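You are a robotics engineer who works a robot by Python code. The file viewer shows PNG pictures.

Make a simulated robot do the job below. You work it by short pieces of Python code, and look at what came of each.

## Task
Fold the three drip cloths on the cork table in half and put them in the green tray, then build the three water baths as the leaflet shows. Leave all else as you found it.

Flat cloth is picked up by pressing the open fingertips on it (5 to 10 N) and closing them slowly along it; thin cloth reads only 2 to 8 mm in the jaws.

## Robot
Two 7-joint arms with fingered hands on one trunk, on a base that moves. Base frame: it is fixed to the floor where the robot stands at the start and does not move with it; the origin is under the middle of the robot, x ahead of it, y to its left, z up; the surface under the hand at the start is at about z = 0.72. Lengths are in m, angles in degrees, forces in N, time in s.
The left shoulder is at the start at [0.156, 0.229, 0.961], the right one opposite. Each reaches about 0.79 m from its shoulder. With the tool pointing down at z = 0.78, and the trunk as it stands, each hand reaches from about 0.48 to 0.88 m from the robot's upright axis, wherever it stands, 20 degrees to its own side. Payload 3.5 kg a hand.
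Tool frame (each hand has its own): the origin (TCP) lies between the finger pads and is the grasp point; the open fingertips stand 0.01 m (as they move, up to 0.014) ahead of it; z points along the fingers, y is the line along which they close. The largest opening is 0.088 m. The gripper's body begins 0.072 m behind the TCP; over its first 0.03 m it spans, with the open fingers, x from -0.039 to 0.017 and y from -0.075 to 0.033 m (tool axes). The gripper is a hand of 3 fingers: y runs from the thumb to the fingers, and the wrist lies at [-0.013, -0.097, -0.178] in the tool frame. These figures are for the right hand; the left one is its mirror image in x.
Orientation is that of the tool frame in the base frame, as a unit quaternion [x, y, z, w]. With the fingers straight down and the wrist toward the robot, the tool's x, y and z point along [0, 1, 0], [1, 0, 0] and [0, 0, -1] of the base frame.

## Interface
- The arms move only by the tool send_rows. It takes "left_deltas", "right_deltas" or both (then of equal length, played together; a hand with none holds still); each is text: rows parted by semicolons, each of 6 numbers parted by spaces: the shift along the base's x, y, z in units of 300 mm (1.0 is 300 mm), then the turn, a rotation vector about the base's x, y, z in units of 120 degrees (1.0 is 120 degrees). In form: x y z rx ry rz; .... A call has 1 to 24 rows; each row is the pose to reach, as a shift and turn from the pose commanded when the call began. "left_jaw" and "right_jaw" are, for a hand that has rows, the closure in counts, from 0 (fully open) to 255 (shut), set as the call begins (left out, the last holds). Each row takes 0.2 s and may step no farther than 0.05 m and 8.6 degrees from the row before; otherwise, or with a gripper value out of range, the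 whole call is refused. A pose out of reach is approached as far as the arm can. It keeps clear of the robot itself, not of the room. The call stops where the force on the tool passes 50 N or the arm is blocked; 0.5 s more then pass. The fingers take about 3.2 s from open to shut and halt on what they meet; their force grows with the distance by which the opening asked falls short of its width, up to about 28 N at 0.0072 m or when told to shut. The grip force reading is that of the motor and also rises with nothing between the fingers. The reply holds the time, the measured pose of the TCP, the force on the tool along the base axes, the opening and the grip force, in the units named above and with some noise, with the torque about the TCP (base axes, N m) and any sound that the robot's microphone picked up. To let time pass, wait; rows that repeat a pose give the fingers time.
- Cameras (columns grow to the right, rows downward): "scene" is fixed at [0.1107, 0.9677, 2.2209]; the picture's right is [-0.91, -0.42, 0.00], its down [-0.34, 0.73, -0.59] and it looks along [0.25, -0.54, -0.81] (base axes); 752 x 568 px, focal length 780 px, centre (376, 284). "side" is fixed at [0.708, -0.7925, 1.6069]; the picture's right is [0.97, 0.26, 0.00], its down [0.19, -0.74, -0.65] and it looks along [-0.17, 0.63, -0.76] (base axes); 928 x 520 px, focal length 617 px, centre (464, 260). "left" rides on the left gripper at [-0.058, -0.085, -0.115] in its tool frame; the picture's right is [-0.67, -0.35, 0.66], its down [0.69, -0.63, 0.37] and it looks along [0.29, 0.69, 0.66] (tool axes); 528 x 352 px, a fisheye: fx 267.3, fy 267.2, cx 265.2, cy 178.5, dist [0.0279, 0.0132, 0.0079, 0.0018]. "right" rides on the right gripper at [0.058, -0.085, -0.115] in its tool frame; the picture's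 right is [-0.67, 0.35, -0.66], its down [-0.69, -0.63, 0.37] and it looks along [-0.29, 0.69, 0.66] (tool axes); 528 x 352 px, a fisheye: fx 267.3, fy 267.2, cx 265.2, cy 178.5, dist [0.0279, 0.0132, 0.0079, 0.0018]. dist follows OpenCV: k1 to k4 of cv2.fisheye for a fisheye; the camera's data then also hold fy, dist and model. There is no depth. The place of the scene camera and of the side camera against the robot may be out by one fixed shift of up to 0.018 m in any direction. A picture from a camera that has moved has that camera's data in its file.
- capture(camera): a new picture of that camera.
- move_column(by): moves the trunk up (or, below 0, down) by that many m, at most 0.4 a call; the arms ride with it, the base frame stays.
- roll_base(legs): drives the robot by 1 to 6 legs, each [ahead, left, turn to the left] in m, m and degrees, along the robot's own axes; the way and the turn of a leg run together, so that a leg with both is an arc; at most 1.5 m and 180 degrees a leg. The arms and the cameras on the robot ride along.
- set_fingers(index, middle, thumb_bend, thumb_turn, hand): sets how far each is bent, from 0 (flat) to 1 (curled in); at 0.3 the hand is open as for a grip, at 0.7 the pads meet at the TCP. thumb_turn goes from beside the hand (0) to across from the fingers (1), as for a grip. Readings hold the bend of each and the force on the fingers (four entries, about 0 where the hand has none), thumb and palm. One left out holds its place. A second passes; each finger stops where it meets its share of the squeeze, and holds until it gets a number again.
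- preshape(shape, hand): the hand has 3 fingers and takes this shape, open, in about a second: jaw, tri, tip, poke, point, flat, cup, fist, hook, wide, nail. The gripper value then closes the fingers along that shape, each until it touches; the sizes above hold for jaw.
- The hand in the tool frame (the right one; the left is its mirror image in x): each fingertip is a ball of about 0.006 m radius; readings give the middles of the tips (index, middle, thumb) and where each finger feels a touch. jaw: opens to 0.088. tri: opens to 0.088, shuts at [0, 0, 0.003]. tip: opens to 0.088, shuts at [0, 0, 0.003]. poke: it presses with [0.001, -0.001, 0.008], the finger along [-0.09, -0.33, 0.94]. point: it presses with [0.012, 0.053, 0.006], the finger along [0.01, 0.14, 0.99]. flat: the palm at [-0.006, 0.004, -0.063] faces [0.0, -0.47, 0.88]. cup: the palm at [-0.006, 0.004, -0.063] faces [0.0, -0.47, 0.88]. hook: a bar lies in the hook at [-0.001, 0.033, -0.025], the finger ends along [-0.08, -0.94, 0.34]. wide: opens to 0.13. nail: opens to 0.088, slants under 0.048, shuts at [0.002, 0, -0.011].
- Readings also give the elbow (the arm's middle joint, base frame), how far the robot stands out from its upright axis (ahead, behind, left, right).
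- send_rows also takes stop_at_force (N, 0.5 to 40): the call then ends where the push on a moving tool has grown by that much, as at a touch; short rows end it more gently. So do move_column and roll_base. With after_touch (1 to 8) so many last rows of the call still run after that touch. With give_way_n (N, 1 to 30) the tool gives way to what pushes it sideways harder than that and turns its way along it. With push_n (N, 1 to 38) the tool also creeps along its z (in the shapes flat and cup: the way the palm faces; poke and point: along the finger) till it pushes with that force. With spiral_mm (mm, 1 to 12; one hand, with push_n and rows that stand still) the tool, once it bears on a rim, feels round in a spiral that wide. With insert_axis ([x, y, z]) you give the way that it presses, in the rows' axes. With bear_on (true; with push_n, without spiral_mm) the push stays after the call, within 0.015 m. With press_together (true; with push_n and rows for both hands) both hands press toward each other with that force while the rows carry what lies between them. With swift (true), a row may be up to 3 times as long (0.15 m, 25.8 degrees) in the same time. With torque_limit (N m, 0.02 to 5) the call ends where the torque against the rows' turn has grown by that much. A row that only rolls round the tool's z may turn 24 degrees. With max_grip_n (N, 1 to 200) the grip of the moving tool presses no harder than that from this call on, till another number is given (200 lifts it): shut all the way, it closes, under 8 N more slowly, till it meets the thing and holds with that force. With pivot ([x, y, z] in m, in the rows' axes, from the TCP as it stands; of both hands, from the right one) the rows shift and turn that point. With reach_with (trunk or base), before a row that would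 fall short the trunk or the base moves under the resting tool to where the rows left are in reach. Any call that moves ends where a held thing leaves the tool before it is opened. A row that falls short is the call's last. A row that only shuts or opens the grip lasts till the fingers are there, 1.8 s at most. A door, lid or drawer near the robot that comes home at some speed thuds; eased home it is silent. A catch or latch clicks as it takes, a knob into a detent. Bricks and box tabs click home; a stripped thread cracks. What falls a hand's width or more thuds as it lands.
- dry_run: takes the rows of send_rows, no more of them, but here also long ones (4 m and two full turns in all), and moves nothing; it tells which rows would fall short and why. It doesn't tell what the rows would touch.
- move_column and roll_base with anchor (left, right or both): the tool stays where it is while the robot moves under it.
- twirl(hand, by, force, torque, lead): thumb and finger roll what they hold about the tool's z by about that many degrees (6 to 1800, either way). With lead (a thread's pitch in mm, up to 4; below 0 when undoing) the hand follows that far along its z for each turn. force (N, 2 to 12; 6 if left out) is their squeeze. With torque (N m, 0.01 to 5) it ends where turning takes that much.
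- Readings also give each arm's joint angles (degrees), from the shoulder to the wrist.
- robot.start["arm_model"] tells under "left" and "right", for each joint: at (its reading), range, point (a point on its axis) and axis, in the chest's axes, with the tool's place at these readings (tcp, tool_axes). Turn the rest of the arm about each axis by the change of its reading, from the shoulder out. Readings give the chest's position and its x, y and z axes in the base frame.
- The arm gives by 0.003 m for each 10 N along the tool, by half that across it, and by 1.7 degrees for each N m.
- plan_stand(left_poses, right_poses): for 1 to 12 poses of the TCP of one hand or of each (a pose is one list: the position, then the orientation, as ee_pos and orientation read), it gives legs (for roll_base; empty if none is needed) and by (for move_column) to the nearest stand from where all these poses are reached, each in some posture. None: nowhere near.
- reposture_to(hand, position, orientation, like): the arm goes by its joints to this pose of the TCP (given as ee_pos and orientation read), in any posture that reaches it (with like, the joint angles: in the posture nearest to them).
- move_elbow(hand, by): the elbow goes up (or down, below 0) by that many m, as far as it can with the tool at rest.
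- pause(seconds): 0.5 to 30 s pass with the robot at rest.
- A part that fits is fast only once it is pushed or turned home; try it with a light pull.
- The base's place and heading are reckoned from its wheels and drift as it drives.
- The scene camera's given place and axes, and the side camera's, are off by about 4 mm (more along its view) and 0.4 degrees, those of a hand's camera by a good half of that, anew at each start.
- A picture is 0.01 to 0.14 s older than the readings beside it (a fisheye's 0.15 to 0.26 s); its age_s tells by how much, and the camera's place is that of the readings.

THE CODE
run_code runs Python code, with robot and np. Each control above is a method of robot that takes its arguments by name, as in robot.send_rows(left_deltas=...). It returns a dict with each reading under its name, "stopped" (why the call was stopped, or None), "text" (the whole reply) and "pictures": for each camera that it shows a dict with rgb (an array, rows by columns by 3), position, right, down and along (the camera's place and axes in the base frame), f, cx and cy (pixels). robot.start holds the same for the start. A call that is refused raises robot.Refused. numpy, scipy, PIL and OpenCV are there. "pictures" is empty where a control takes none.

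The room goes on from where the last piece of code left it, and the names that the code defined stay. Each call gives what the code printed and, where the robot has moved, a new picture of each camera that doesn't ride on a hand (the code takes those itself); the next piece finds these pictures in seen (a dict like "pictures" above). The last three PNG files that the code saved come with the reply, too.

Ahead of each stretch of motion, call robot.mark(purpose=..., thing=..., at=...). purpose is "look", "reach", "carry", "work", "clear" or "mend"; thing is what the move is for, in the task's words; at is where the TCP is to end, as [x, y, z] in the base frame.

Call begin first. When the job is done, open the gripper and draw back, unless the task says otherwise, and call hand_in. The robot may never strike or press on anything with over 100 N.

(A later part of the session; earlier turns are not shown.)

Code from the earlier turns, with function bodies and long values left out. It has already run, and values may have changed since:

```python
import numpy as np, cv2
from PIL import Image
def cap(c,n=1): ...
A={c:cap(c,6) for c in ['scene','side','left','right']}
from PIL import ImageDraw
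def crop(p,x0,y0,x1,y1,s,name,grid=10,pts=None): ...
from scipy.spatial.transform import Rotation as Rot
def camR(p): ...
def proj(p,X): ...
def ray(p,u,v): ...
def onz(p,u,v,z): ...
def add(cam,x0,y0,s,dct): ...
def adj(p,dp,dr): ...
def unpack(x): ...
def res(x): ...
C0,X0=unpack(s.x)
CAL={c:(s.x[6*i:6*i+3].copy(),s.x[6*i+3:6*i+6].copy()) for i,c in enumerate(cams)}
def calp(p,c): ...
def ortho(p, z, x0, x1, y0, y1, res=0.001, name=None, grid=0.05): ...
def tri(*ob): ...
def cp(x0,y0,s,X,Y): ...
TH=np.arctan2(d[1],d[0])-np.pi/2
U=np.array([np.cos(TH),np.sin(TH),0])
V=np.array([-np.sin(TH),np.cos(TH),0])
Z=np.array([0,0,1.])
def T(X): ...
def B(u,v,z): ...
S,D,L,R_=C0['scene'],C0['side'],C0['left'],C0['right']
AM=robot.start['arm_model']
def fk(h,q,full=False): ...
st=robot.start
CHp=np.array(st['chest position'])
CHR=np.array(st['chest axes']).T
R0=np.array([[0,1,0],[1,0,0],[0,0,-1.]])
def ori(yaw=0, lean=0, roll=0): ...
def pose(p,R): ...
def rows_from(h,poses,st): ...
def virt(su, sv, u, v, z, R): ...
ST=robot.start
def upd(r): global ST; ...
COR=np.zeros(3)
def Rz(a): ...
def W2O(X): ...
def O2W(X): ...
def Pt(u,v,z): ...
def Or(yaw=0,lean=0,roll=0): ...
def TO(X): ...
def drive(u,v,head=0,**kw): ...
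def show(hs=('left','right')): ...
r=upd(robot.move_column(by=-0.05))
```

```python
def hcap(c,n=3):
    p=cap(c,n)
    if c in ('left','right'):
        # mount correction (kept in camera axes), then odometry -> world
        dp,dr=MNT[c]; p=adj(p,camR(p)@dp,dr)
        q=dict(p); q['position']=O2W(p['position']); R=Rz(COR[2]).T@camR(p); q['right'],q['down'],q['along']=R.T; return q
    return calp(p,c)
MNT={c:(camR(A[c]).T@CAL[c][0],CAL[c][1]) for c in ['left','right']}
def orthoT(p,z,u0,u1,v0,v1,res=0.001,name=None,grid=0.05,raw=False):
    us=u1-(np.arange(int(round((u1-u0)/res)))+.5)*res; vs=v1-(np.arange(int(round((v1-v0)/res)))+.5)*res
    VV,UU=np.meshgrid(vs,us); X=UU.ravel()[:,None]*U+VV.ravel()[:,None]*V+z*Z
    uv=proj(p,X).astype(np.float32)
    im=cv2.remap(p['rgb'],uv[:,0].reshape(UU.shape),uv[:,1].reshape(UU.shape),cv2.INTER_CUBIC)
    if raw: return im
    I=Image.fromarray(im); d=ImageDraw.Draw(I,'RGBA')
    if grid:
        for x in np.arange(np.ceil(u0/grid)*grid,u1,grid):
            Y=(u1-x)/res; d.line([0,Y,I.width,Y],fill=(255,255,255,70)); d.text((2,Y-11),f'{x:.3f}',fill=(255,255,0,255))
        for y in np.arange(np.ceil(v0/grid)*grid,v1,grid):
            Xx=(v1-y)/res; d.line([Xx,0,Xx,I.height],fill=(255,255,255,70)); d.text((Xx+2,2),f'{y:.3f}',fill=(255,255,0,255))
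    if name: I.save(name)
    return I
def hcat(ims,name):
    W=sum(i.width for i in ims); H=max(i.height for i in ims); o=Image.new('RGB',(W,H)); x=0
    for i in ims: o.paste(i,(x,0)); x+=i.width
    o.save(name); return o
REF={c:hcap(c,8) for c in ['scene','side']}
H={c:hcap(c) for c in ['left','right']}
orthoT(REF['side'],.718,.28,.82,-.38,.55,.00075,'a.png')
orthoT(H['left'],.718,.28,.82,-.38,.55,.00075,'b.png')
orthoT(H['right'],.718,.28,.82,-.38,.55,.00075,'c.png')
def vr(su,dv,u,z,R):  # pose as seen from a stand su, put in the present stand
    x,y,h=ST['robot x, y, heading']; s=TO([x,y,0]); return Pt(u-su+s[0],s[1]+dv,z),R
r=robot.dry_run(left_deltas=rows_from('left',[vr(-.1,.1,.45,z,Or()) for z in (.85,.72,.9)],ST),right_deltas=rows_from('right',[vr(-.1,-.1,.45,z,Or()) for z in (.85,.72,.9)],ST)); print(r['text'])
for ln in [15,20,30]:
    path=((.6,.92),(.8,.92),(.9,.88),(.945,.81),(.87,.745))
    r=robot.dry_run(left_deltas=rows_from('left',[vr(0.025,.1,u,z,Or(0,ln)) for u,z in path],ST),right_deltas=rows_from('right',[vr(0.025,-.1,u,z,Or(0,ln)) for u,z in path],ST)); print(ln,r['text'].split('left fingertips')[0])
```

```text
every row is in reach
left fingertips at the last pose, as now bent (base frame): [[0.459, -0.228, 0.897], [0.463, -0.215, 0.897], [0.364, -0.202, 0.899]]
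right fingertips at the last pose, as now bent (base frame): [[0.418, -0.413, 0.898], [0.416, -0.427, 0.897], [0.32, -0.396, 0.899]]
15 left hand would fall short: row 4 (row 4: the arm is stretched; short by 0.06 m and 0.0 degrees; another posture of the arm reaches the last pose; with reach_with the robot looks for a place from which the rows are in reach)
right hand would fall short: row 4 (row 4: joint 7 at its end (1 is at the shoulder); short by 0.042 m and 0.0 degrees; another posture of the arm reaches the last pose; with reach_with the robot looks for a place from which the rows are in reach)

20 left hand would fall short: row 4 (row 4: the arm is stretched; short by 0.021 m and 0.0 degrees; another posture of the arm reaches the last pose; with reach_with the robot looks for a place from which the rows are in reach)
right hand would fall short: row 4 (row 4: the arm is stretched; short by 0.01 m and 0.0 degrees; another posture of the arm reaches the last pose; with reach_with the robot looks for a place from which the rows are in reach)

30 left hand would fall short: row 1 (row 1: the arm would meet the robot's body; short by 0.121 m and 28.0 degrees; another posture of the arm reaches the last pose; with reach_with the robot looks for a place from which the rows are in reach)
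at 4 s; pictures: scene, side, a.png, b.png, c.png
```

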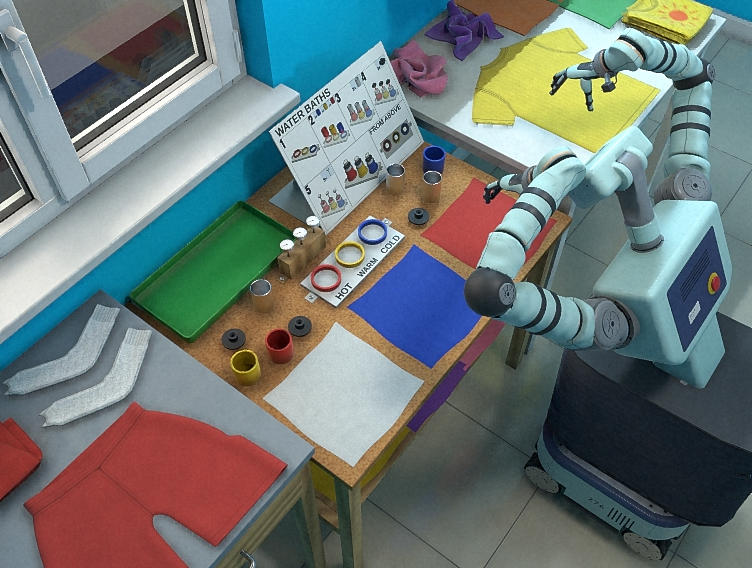

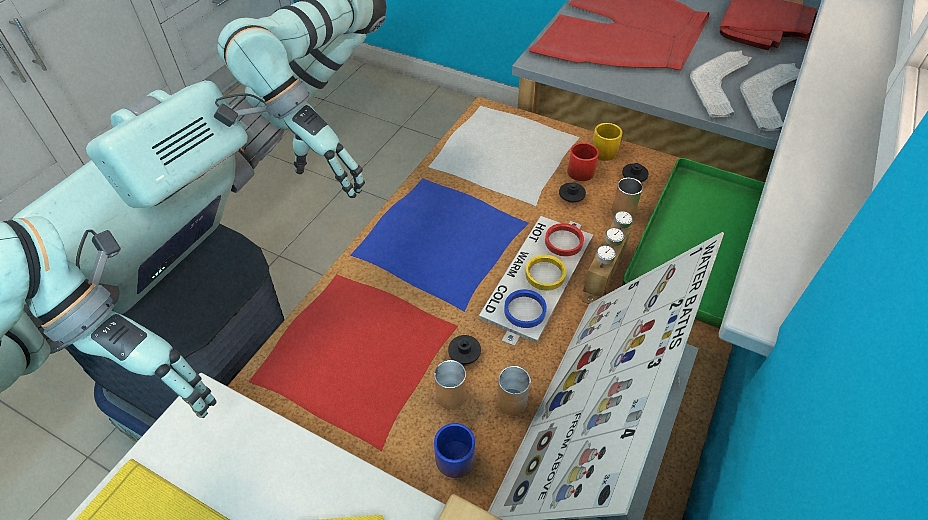

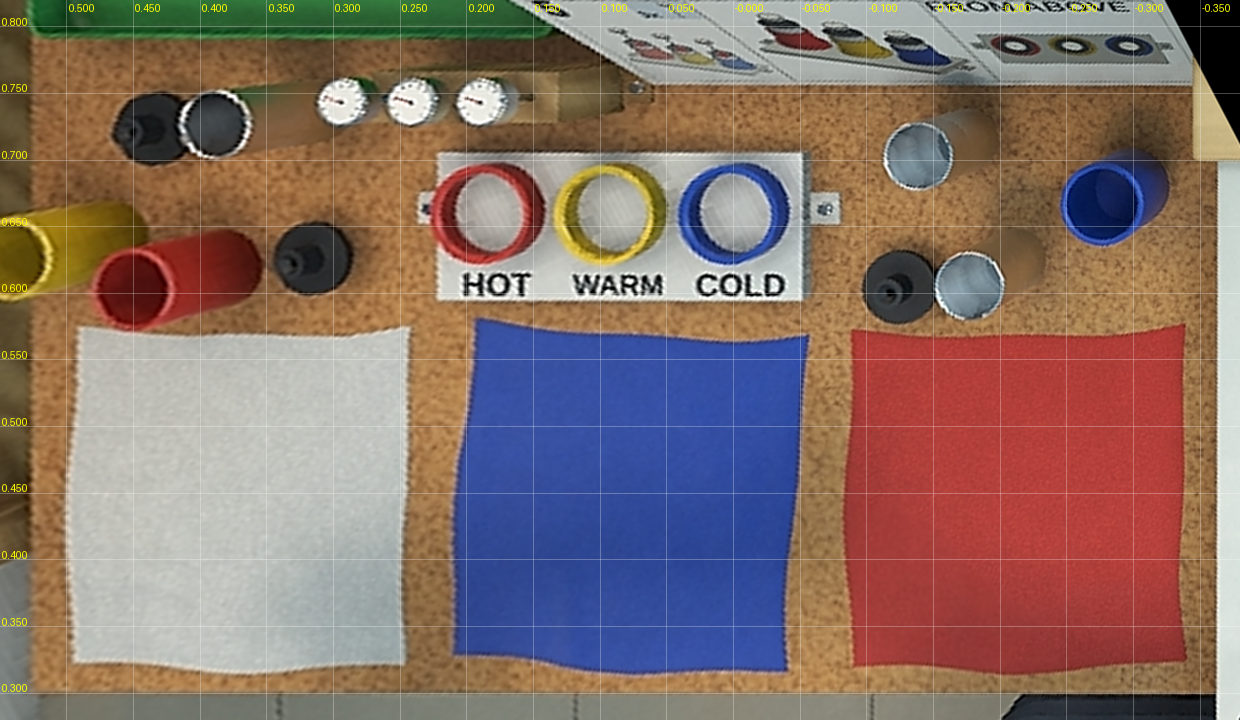

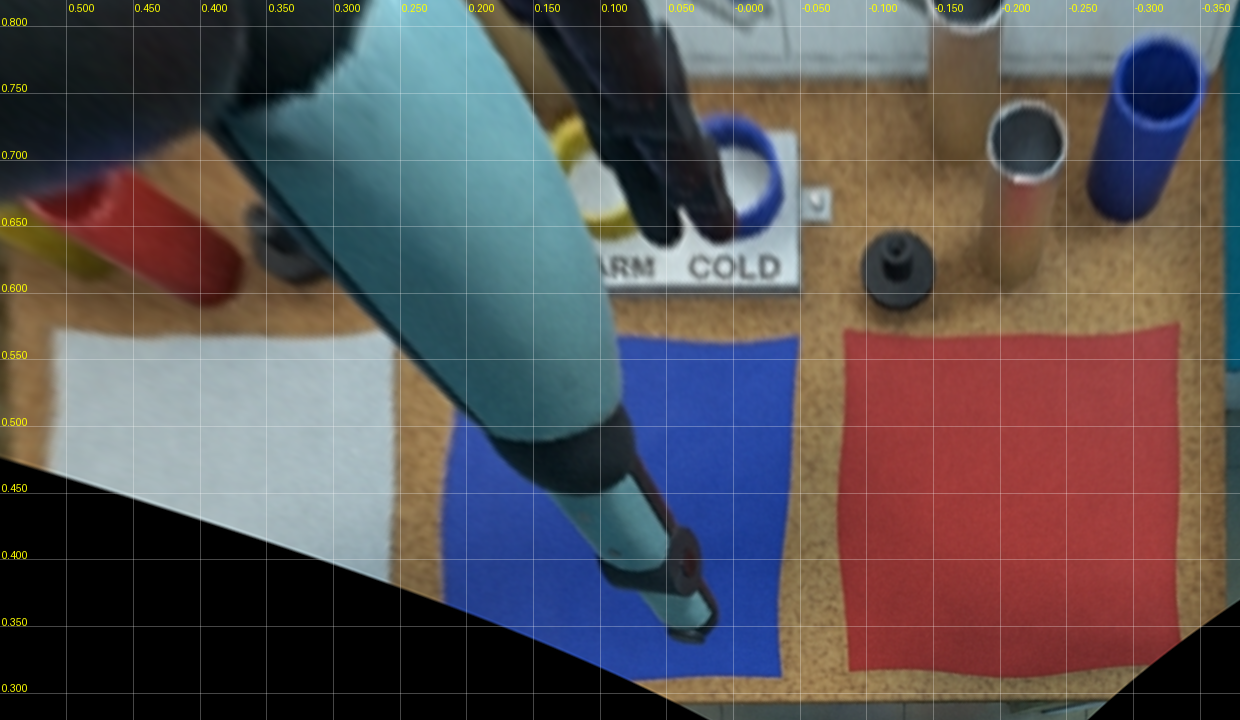

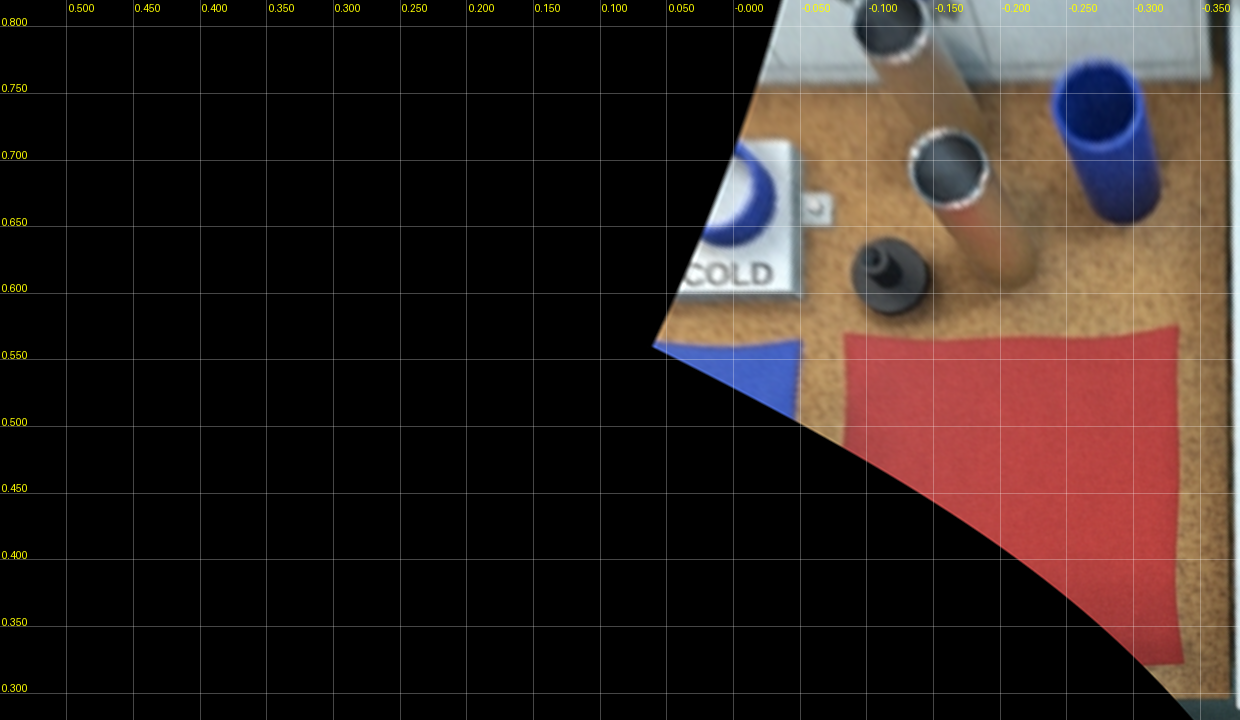

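```python
from scipy.spatial.transform import Slerp
from scipy.interpolate import PchipInterpolator
COR[:2]=(0.005*V)[:2]
CMD={}
def cur(h):
    return np.array(ST[h+'_ee_pos']),Rot.from_quat(ST[h+'_orientation']).as_matrix()
def mkpath(wps,step=0.04,ang=6.5,nmin=2,start=None,ease=True):
    # wps: {hand:[(p,R),...]} equal lengths; smooth path through them
    W={h:[(start or {}).get(h) or cur(h)]+list(w) for h,w in wps.items()}
    n=len(next(iter(W.values())))
    seg=[max(max(np.linalg.norm(w[i+1][0]-w[i][0])/step,np.degrees(Rot.from_matrix(w[i+1][1]@w[i][1].T).magnitude())/ang,1e-3) for w in W.values()) for i in range(n-1)]
    s=np.r_[0,np.cumsum(seg)]
    F={}
    for h,w in W.items():
        fp=PchipInterpolator(s,np.array([x[0] for x in w])) if n>2 else (lambda t,w=w: w[0][0]+(w[1][0]-w[0][0])*(np.asarray(t)[:,None]/s[-1]))
        F[h]=(fp,Slerp(s,Rot.from_matrix([x[1] for x in w])))
    N=max(nmin,int(np.ceil(s[-1]+(1 if ease else 0))))
    while True:
        v=np.ones(N)
        if ease and N>=3: v[0]=.55; v[-1]=.4
        if ease and N>=6: v[-2]=.75; v[-1]=.35
        t=np.minimum(np.cumsum(v)/v.sum()*s[-1],s[-1]); out={}; ok=True
        for h,(fp,fr) in F.items():
            p=fp(t); R=fr(t).as_matrix(); out[h]=list(zip(p,R))
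            pp=np.vstack([W[h][0][0],p]); RR=Rot.from_matrix(np.concatenate([[W[h][0][1]],R]))
            if np.linalg.norm(np.diff(pp,axis=0),axis=1).max()>0.0485 or np.degrees((RR[1:]*RR[:-1].inv()).magnitude()).max()>8.3: ok=False
        if ok: return out
        N+=1
def rowtxt(poses,ref):
    p0,R0_=ref; return '; '.join(' '.join(f'{x:.5f}' for x in [*((p-p0)/.3),*(np.degrees(Rot.from_matrix(R@R0_.T).as_rotvec())/120)]) for p,R in poses)
def dry(wps,**kw):
    P_=mkpath(wps,**kw); n=len(next(iter(P_.values())))
    idx=np.unique(np.linspace(0,n-1,min(n,24)).round().astype(int))
    r=robot.dry_run(**{h+'_deltas':rowtxt([p[i] for i in idx],cur(h)) for h,p in P_.items()})
    t='\n'.join(l for l in r['text'].split('\n') if 'fingertips at' not in l); print('dry',n,'rows:',t); return 'every row is in reach' in t
def go(wps,step=0.04,ang=6.5,nmin=2,hold=0,ease=True,ref=None,**kw):
    ref={h:(ref or {}).get(h) or cur(h) for h in wps}
    P_=mkpath(wps,step,ang,nmin,ref,ease)
    for h in P_: P_[h]+= [P_[h][-1]]*hold
    n=len(next(iter(P_.values()))); k=int(np.ceil(n/24)); cuts=np.linspace(0,n,k+1).round().astype(int)
    for a,b in zip(cuts[:-1],cuts[1:]):
        r=upd(robot.send_rows(**{h+'_deltas':rowtxt(P_[h][a:b],ref[h]) for h in P_},**kw))
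        ref={h:P_[h][b-1] for h in P_}
        if r.get('stopped'): break
    CMD.update(ref); return r
def still(hs,n,**kw):
    return upd(robot.send_rows(**{h+'_deltas':'; '.join(['0 0 0 0 0 0']*n) for h in hs},**kw))
BOTH=('left','right')
pin={'left':(.4445,-.212+.098),'right':(.4465,-.212-.098)}
w={'left':[(Pt(.43,-.112,.86),Or(0,1.2)),(Pt(*pin['left'],.745),Or(0,1.2))],
   'right':[(Pt(.44,-.33,.87),Or(0,1.2)),(Pt(*pin['right'],.745),Or(0,1.2))]}
if dry(w):
    robot.mark(purpose='reach',thing='red drip cloth',at=Pt(*pin['left'],.728).tolist())
    go(w); show()
    H={c:hcap(c) for c in BOTH}
    hcat([Image.fromarray(H[c]['rgb']) for c in BOTH],'a.png')
    hcat([orthoT(H[c],.72,.28,.62,-.38,-.04,.0006) for c in BOTH],'b.png')
```

```text
dry 9 rows: every row is in reach
left uvz [ 0.4452 -0.1141  0.7443] F [-1.0, -0.2, 0.0] w 0.0878 grip 0.2 ff [0.0, 0.1, 0.0, 0.0, 0.1, 0.0] elb [0.3223 0.1844 0.948 ] q [123.5, 68.2, -78.1, 133.8, 96.2, -104.8, 128.2]
right uvz [ 0.4482 -0.3088  0.7429] F [-0.8, 0.4, 0.1] w 0.0878 grip 0.2 ff [0.0, 0.0, 0.0, 0.1, 0.0, 0.1] elb [ 0.3416 -0.6077  0.925 ] q [118.0, 64.2, -71.6, 132.4, -155.8, 113.2, -122.3]
at 7 s; pictures: scene, side, a.png, b.png
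```

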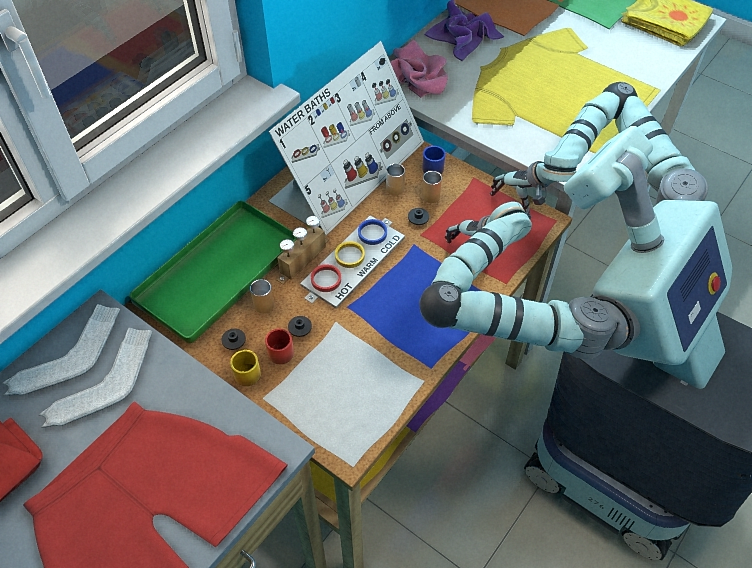

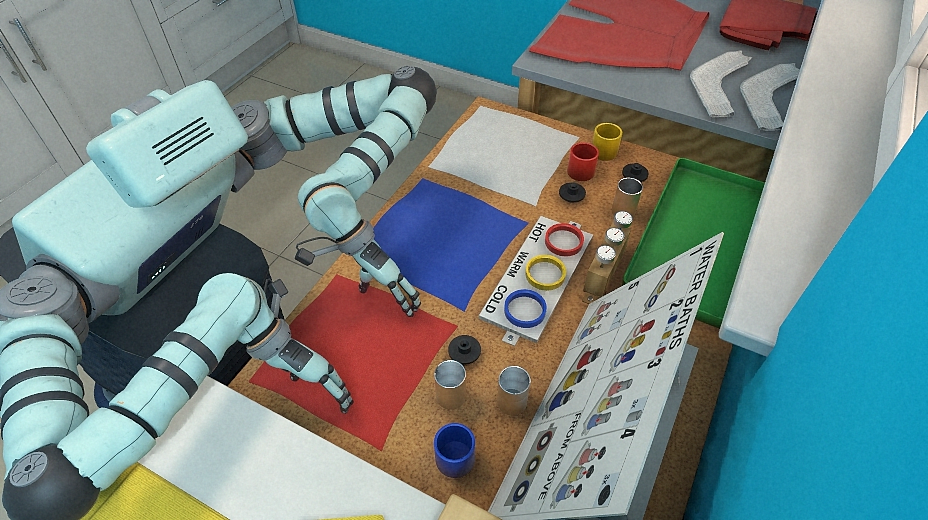

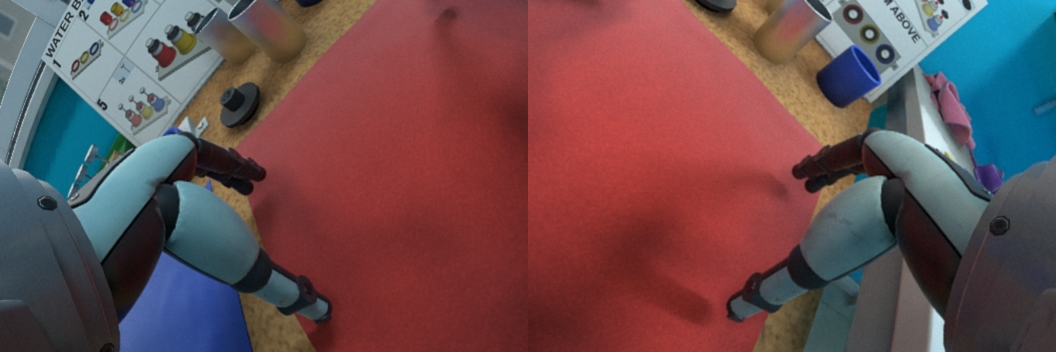

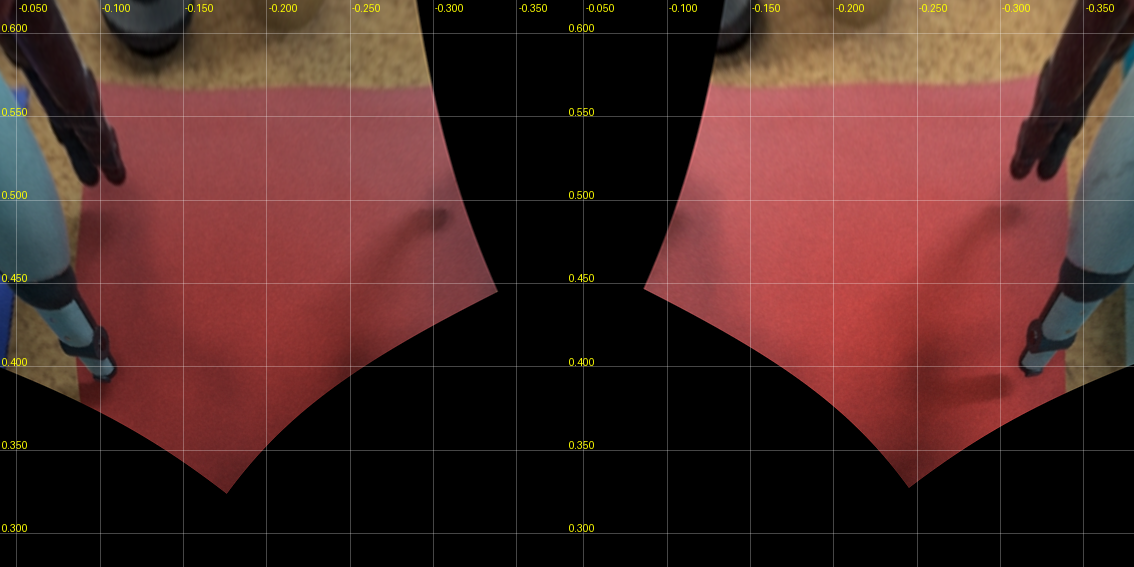

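```python
robot.mark(purpose='reach',thing='red drip cloth',at=Pt(*pin['left'],.727).tolist())
r=still(BOTH,8,push_n=7); print(r['text']); show()
```

```text
time: 8.4
left_ee_pos: [0.4108, -0.2046, 0.7292]
left_orientation: [0.782, 0.623, 0.006, 0.006]
left_wrist_force: [-0.6, -1.6, 8.1]
left_mean force: [-1.02, -0.68, 1.19]
left_torque: [0.27, -0.16, 0.34]
left_width: 0.0878
left_gripper_force: 0.0
left_shape: jaw
left_bend: [0.3, 0.3, 0.3, 0.97]
left_finger forces: [0.0, 0.0, 0.0, 0.1, 0.0, 0.0]
left_fingertips: [[-0.0055, 0.0483, 0.002], [0.0099, 0.0503, 0.0026], [-0.0013, -0.05, 0.0003]]
left_joint angles: [121.2, 67.4, -79.0, 133.9, 92.8, -104.2, 128.9]
left_elbow: [0.359, 0.113, 0.938]
right_ee_pos: [0.3697, -0.3953, 0.7323]
right_orientation: [0.78, 0.625, 0.003, 0.01]
right_wrist_force: [1.0, 1.1, 1.5]
right_mean force: [-0.3, 0.54, 1.78]
right_torque: [-0.07, 0.28, 0.04]
right_width: 0.0878
right_gripper_force: 0.0
right_shape: jaw
right_bend: [0.3, 0.3, 0.3, 0.97]
right_finger forces: [0.0, 0.0, 0.0, 0.0, 0.1, 0.0]
right_fingertips: [[0.0053, 0.0494, 0.0018], [-0.0091, 0.0499, 0.0025], [-0.0002, -0.0497, 0.0005]]
right_joint angles: [116.7, 63.9, -72.6, 132.7, -157.3, 112.4, -121.3]
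right_elbow: [0.201, -0.664, 0.919]
left joints allow a turn about the tool's z of: [140.0, -60.0]
right joints allow a turn about the tool's z of: [320.0, -50.0]
trunk travel left (down, up): [0.0, 0.454]
robot x, y, heading: [-0.1466, -0.1895, -12.2]
stands out: [0.61, 0.25, 0.46, 0.45]
chest position: [-0.0222, -0.2151, 0.884]
chest axes: [[0.8372, -0.1817, -0.5158], [0.2121, 0.9772, 0.0001], [0.504, -0.1095, 0.8567]]
left uvz [ 0.4457 -0.1144  0.7292] F [-0.6, -1.6, 8.1] w 0.0878 grip 0.0 ff [0.0, 0.0, 0.0, 0.1, 0.0, 0.0] elb [0.3254 0.1841 0.938 ] q [121.2, 67.4, -79.0, 133.9, 92.8, -104.2, 128.9]
right uvz [ 0.4475 -0.3095  0.7323] F [1.0, 1.1, 1.5] w 0.0878 grip 0.0 ff [0.0, 0.0, 0.0, 0.0, 0.1, 0.0] elb [ 0.3419 -0.6087  0.919 ] q [116.7, 63.9, -72.6, 132.7, -157.3, 112.4, -121.3]
at 8 s; pictures: scene, side
```

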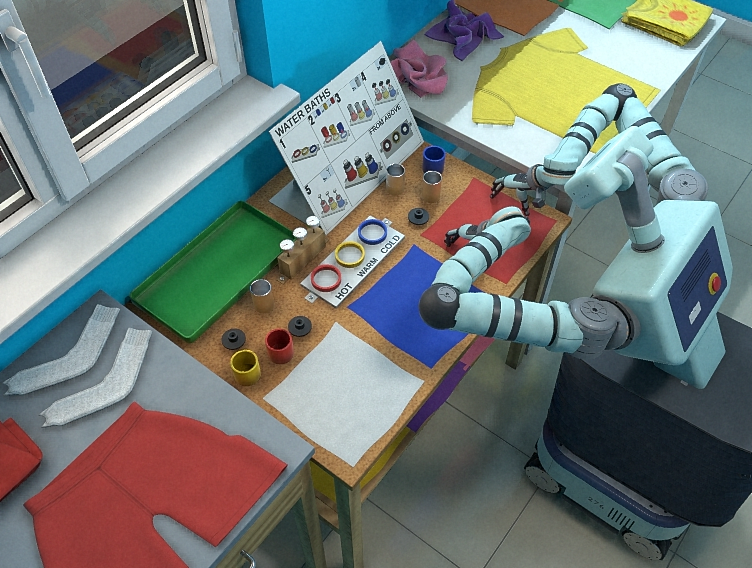

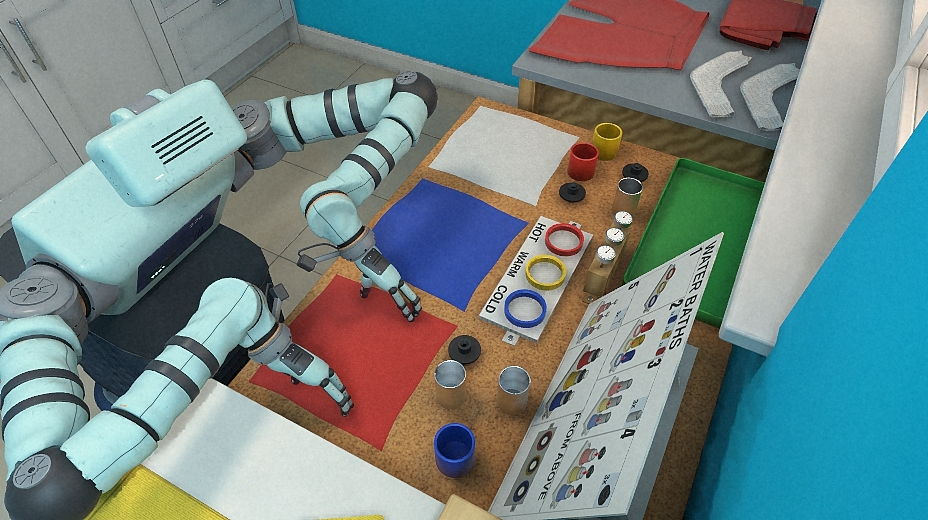

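```python
r=still(BOTH,6,push_n=7); show()
for h in BOTH: print(h,r[h+'_mean force'],r[h+'_torque'],r[h+'_fingertips'])
```

```text
left uvz [ 0.4457 -0.1138  0.7292] F [-2.2, -0.9, 7.7] w 0.0826 grip 0.1 ff [0.0, 0.1, 0.1, 0.0, 0.0, 0.1] elb [0.3254 0.1841 0.938 ] q [121.1, 67.5, -79.1, 134.0, 92.5, -104.3, 128.9]
right uvz [ 0.4478 -0.309   0.729 ] F [2.4, -0.5, 7.5] w 0.0875 grip 0.1 ff [0.0, 0.1, 0.0, 0.0, 0.0, 0.0] elb [ 0.3426 -0.6075  0.917 ] q [116.3, 63.7, -72.9, 132.5, -157.8, 112.0, -121.0]
left [-0.82, -1.51, 6.82] [0.1, -0.41, 0.28] [[-0.0055, 0.0483, 0.002], [0.0086, 0.0503, 0.0026], [0.0005, -0.0516, 0.0011]]
right [0.92, 0.17, 4.12] [0.05, 0.35, 0.12] [[0.0053, 0.0494, 0.0018], [-0.0091, 0.0499, 0.0025], [-0.0002, -0.0497, 0.0005]]
at 10 s; pictures: scene, side
```

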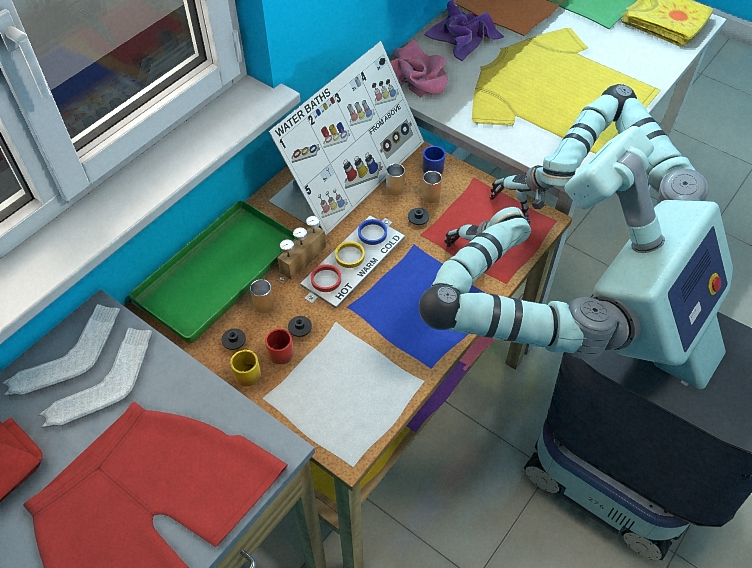

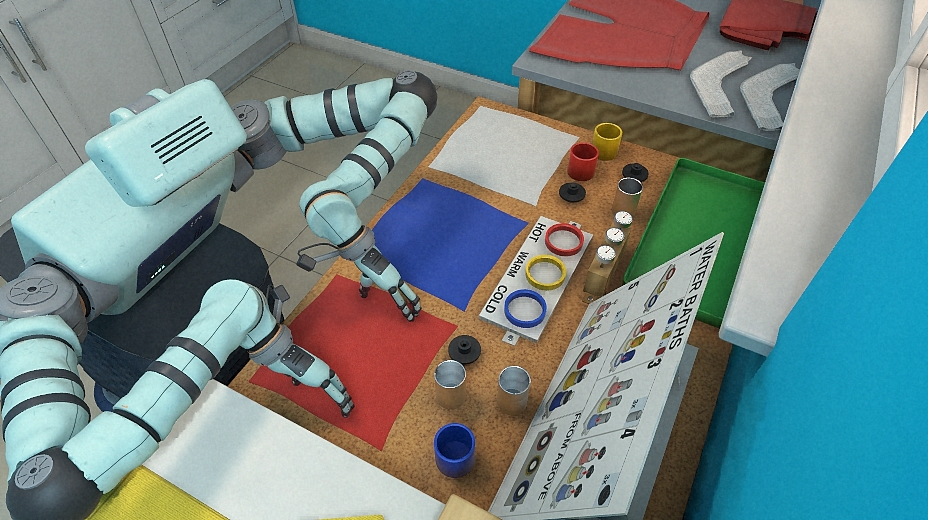

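```python
r=still(BOTH,16,push_n=7,left_jaw=255,right_jaw=255); show()
for h in BOTH: print(h,r.get(h+'_mean force'),r[h+'_torque'],r[h+'_fingertips'])
print(r['time'])
H={c:hcap(c) for c in BOTH}
hcat([Image.fromarray(H[c]['rgb']).resize((792,528),Image.BICUBIC) for c in BOTH],'a.png')
crop(hcap('side',3),220,230,500,470,4,'b.png')
```

```text
STOPPED: stopped in row 1 (right hand): the held thing left the tool; the commanded pose is now the measured one
left uvz [ 0.4459 -0.1144  0.7315] F [0.7, -0.4, 5.8] w 0.0038 grip 27.6 ff [0.0, 0.1, 0.0, 0.0, 0.0, 0.0] elb [0.3255 0.184  0.94  ] q [121.6, 67.7, -78.8, 134.0, 93.3, -104.3, 128.8]
right uvz [ 0.4473 -0.3091  0.7302] F [0.3, -0.3, -0.8] w 0.0115 grip 28.2 ff [0.1, 0.1, 0.1, 0.1, 0.0, 0.0] elb [ 0.3426 -0.6075  0.918 ] q [116.6, 63.8, -72.7, 132.6, -157.1, 112.2, -121.2]
left None [-0.15, -0.22, 0.01] [[-0.0044, -0.0038, 0.0014], [0.009, 0.0006, 0.0001], [0.0009, -0.0142, 0.0022]]
right None [0.14, -0.14, -0.01] [[0.0046, 0.0099, 0.0016], [-0.0091, 0.0054, 0.0029], [0.001, -0.0111, 0.0016]]
14.3
at 16 s; pictures: scene, side, a.png, b.png
```

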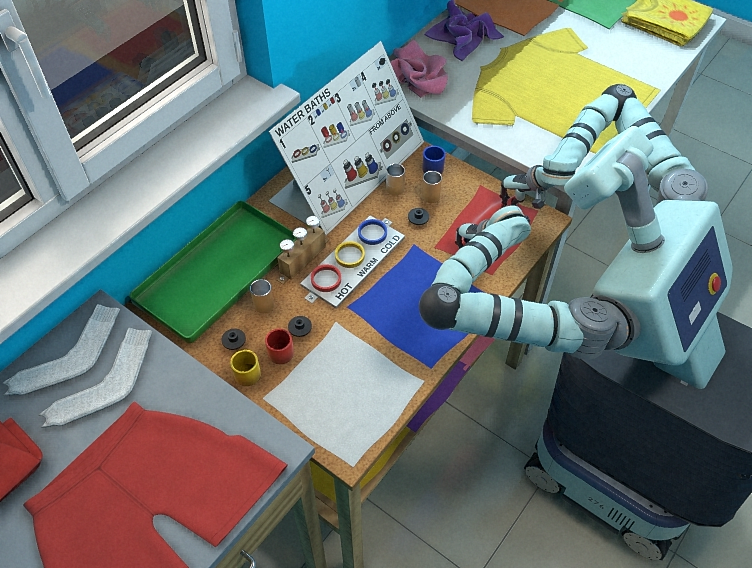

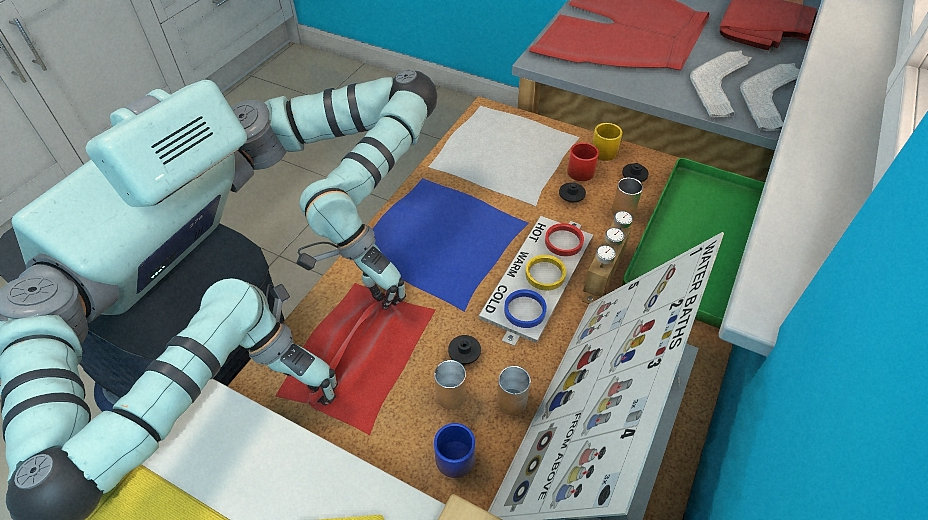

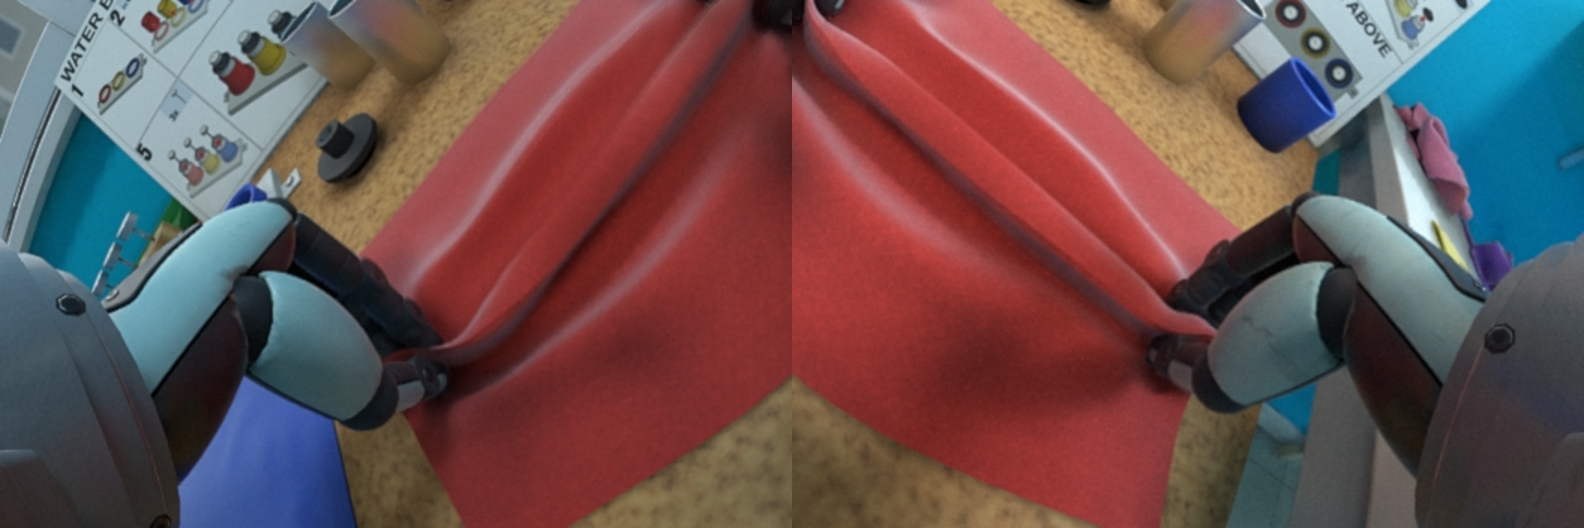

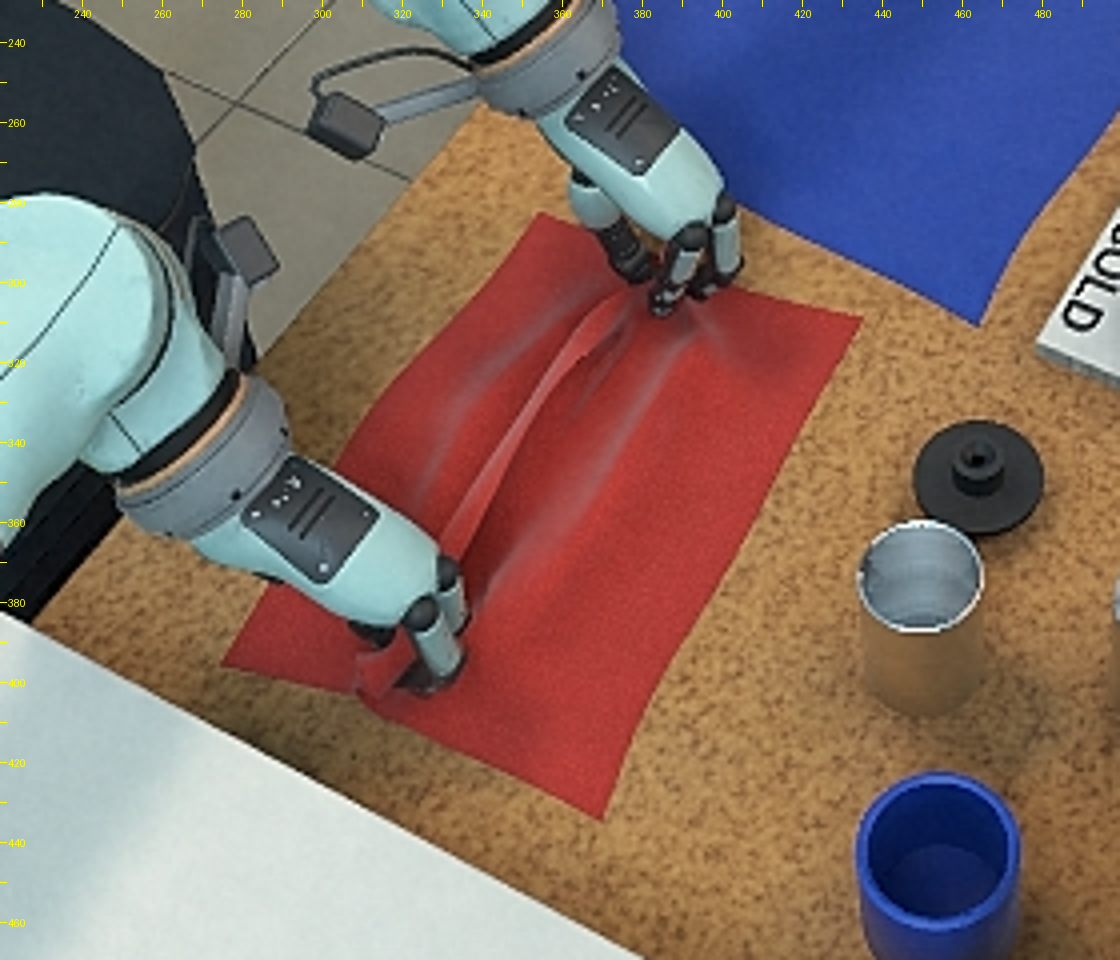

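```python
orthoT(hcap('side',3),.72,.28,.62,-.38,-.04,.0005,'c.png',grid=0.02)
robot.mark(purpose='work',thing='red drip cloth',at=Pt(.445,-.114,.87).tolist())
w={h:[(Pt(*pin[h],.775),Or(0,1.2))] for h in BOTH}
go(w,step=0.012); show()
for h in BOTH: print(h,ST[h+'_fingertips'])
H={c:hcap(c) for c in BOTH}
hcat([Image.fromarray(H[c]['rgb']).resize((792,528),Image.BICUBIC) for c in BOTH],'a.png')
crop(hcap('side',3),220,200,500,470,4,'b.png')
```

```text
left uvz [ 0.4435 -0.114   0.7724] F [-0.1, -0.8, -1.1] w 0.0 grip 28.3 ff [0.0, 0.0, 0.1, 0.1, 0.0, 0.0] elb [0.317  0.1852 0.965 ] q [127.4, 69.3, -76.6, 133.0, 101.8, -106.0, 127.0]
right uvz [ 0.4466 -0.31    0.7762] F [0.3, -0.7, -0.5] w 0.0003 grip 28.4 ff [0.1, 0.0, 0.0, 0.0, 0.1, 0.0] elb [ 0.336 -0.61   0.945] q [122.2, 65.7, -69.4, 131.6, -150.8, 114.4, -124.7]
left [[-0.0053, -0.0028, 0.0017], [0.0089, -0.0015, 0.0018], [-0.0001, -0.0142, 0.0028]]
right [[0.0058, 0.0043, 0.0033], [-0.0086, 0.0009, 0.0019], [0.0005, -0.0055, 0.0012]]
at 18 s; pictures: scene, side, c.png, a.png, b.png
```

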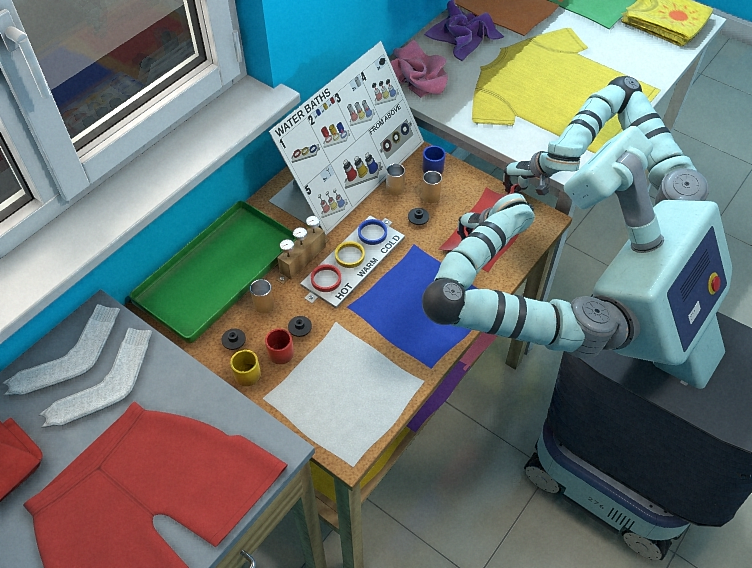

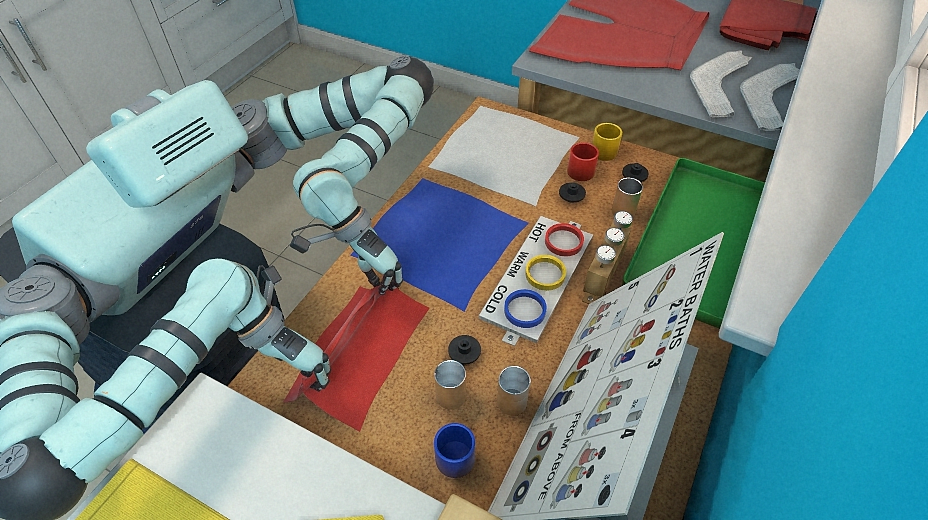

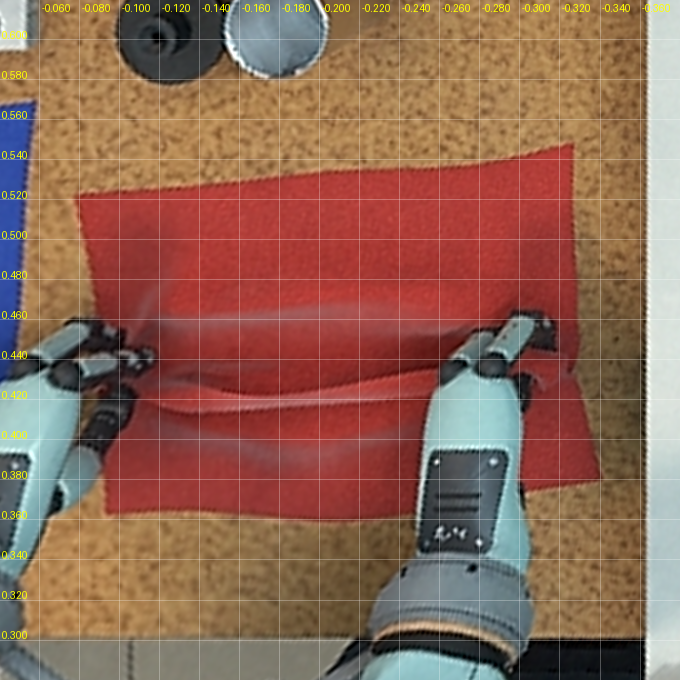

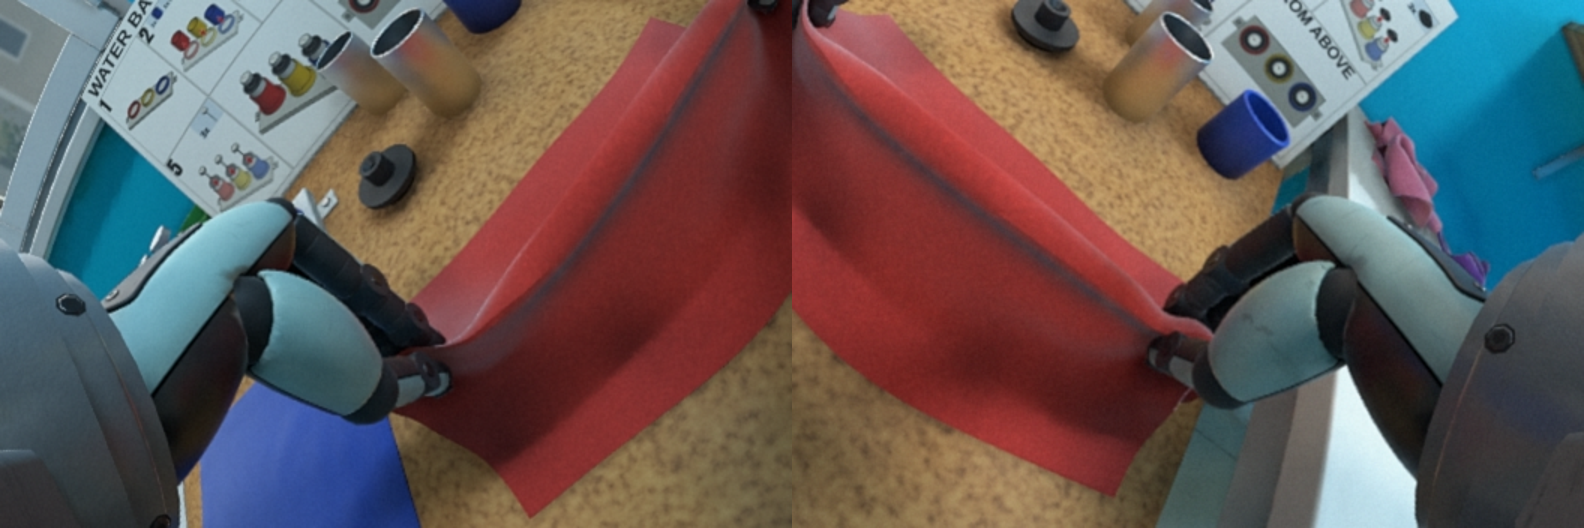

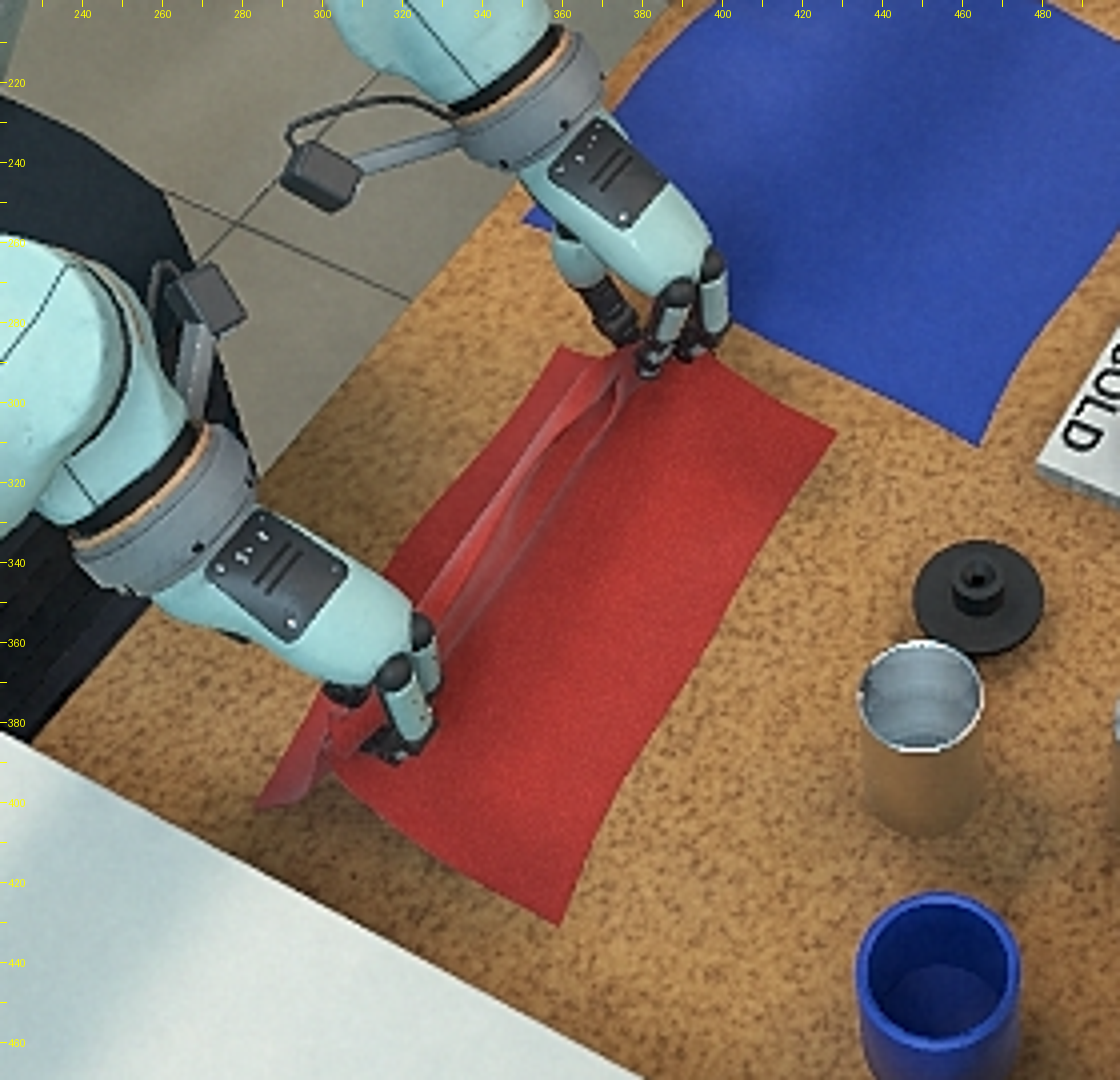

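```python
w={'left':[(Pt(.452,-.113,.84),Or(0,1.2)),(Pt(.48,-.112,.91),Or(0,5))],'right':[(Pt(.452,-.311,.84),Or(0,1.2)),(Pt(.48,-.312,.91),Or(0,5))]}
if dry(w):
    go(w,step=0.022); show()
    H={c:hcap(c) for c in BOTH}
    hcat([Image.fromarray(H[c]['rgb']).resize((792,528),Image.BICUBIC) for c in BOTH],'a.png')
    crop(hcap('side',3),220,150,500,420,4,'b.png')
```

```text
dry 5 rows: every row is in reach
left uvz [ 0.4801 -0.1121  0.9101] F [-1.4, -2.6, -1.3] w 0.0 grip 27.9 ff [0.1, 0.0, 0.0, 0.0, 0.0, 0.1] elb [0.299 0.174 1.02 ] q [141.3, 69.2, -71.4, 116.4, 117.4, -112.3, 114.9]
right uvz [ 0.479  -0.3114  0.9102] F [-0.8, 1.8, -1.1] w 0.0003 grip 28.1 ff [0.0, 0.0, 0.0, 0.0, 0.1, 0.1] elb [ 0.32   -0.5982  1.008 ] q [137.0, 66.0, -65.2, 116.0, -142.3, 119.8, -141.4]
at 20 s; pictures: scene, side, a.png, b.png
```

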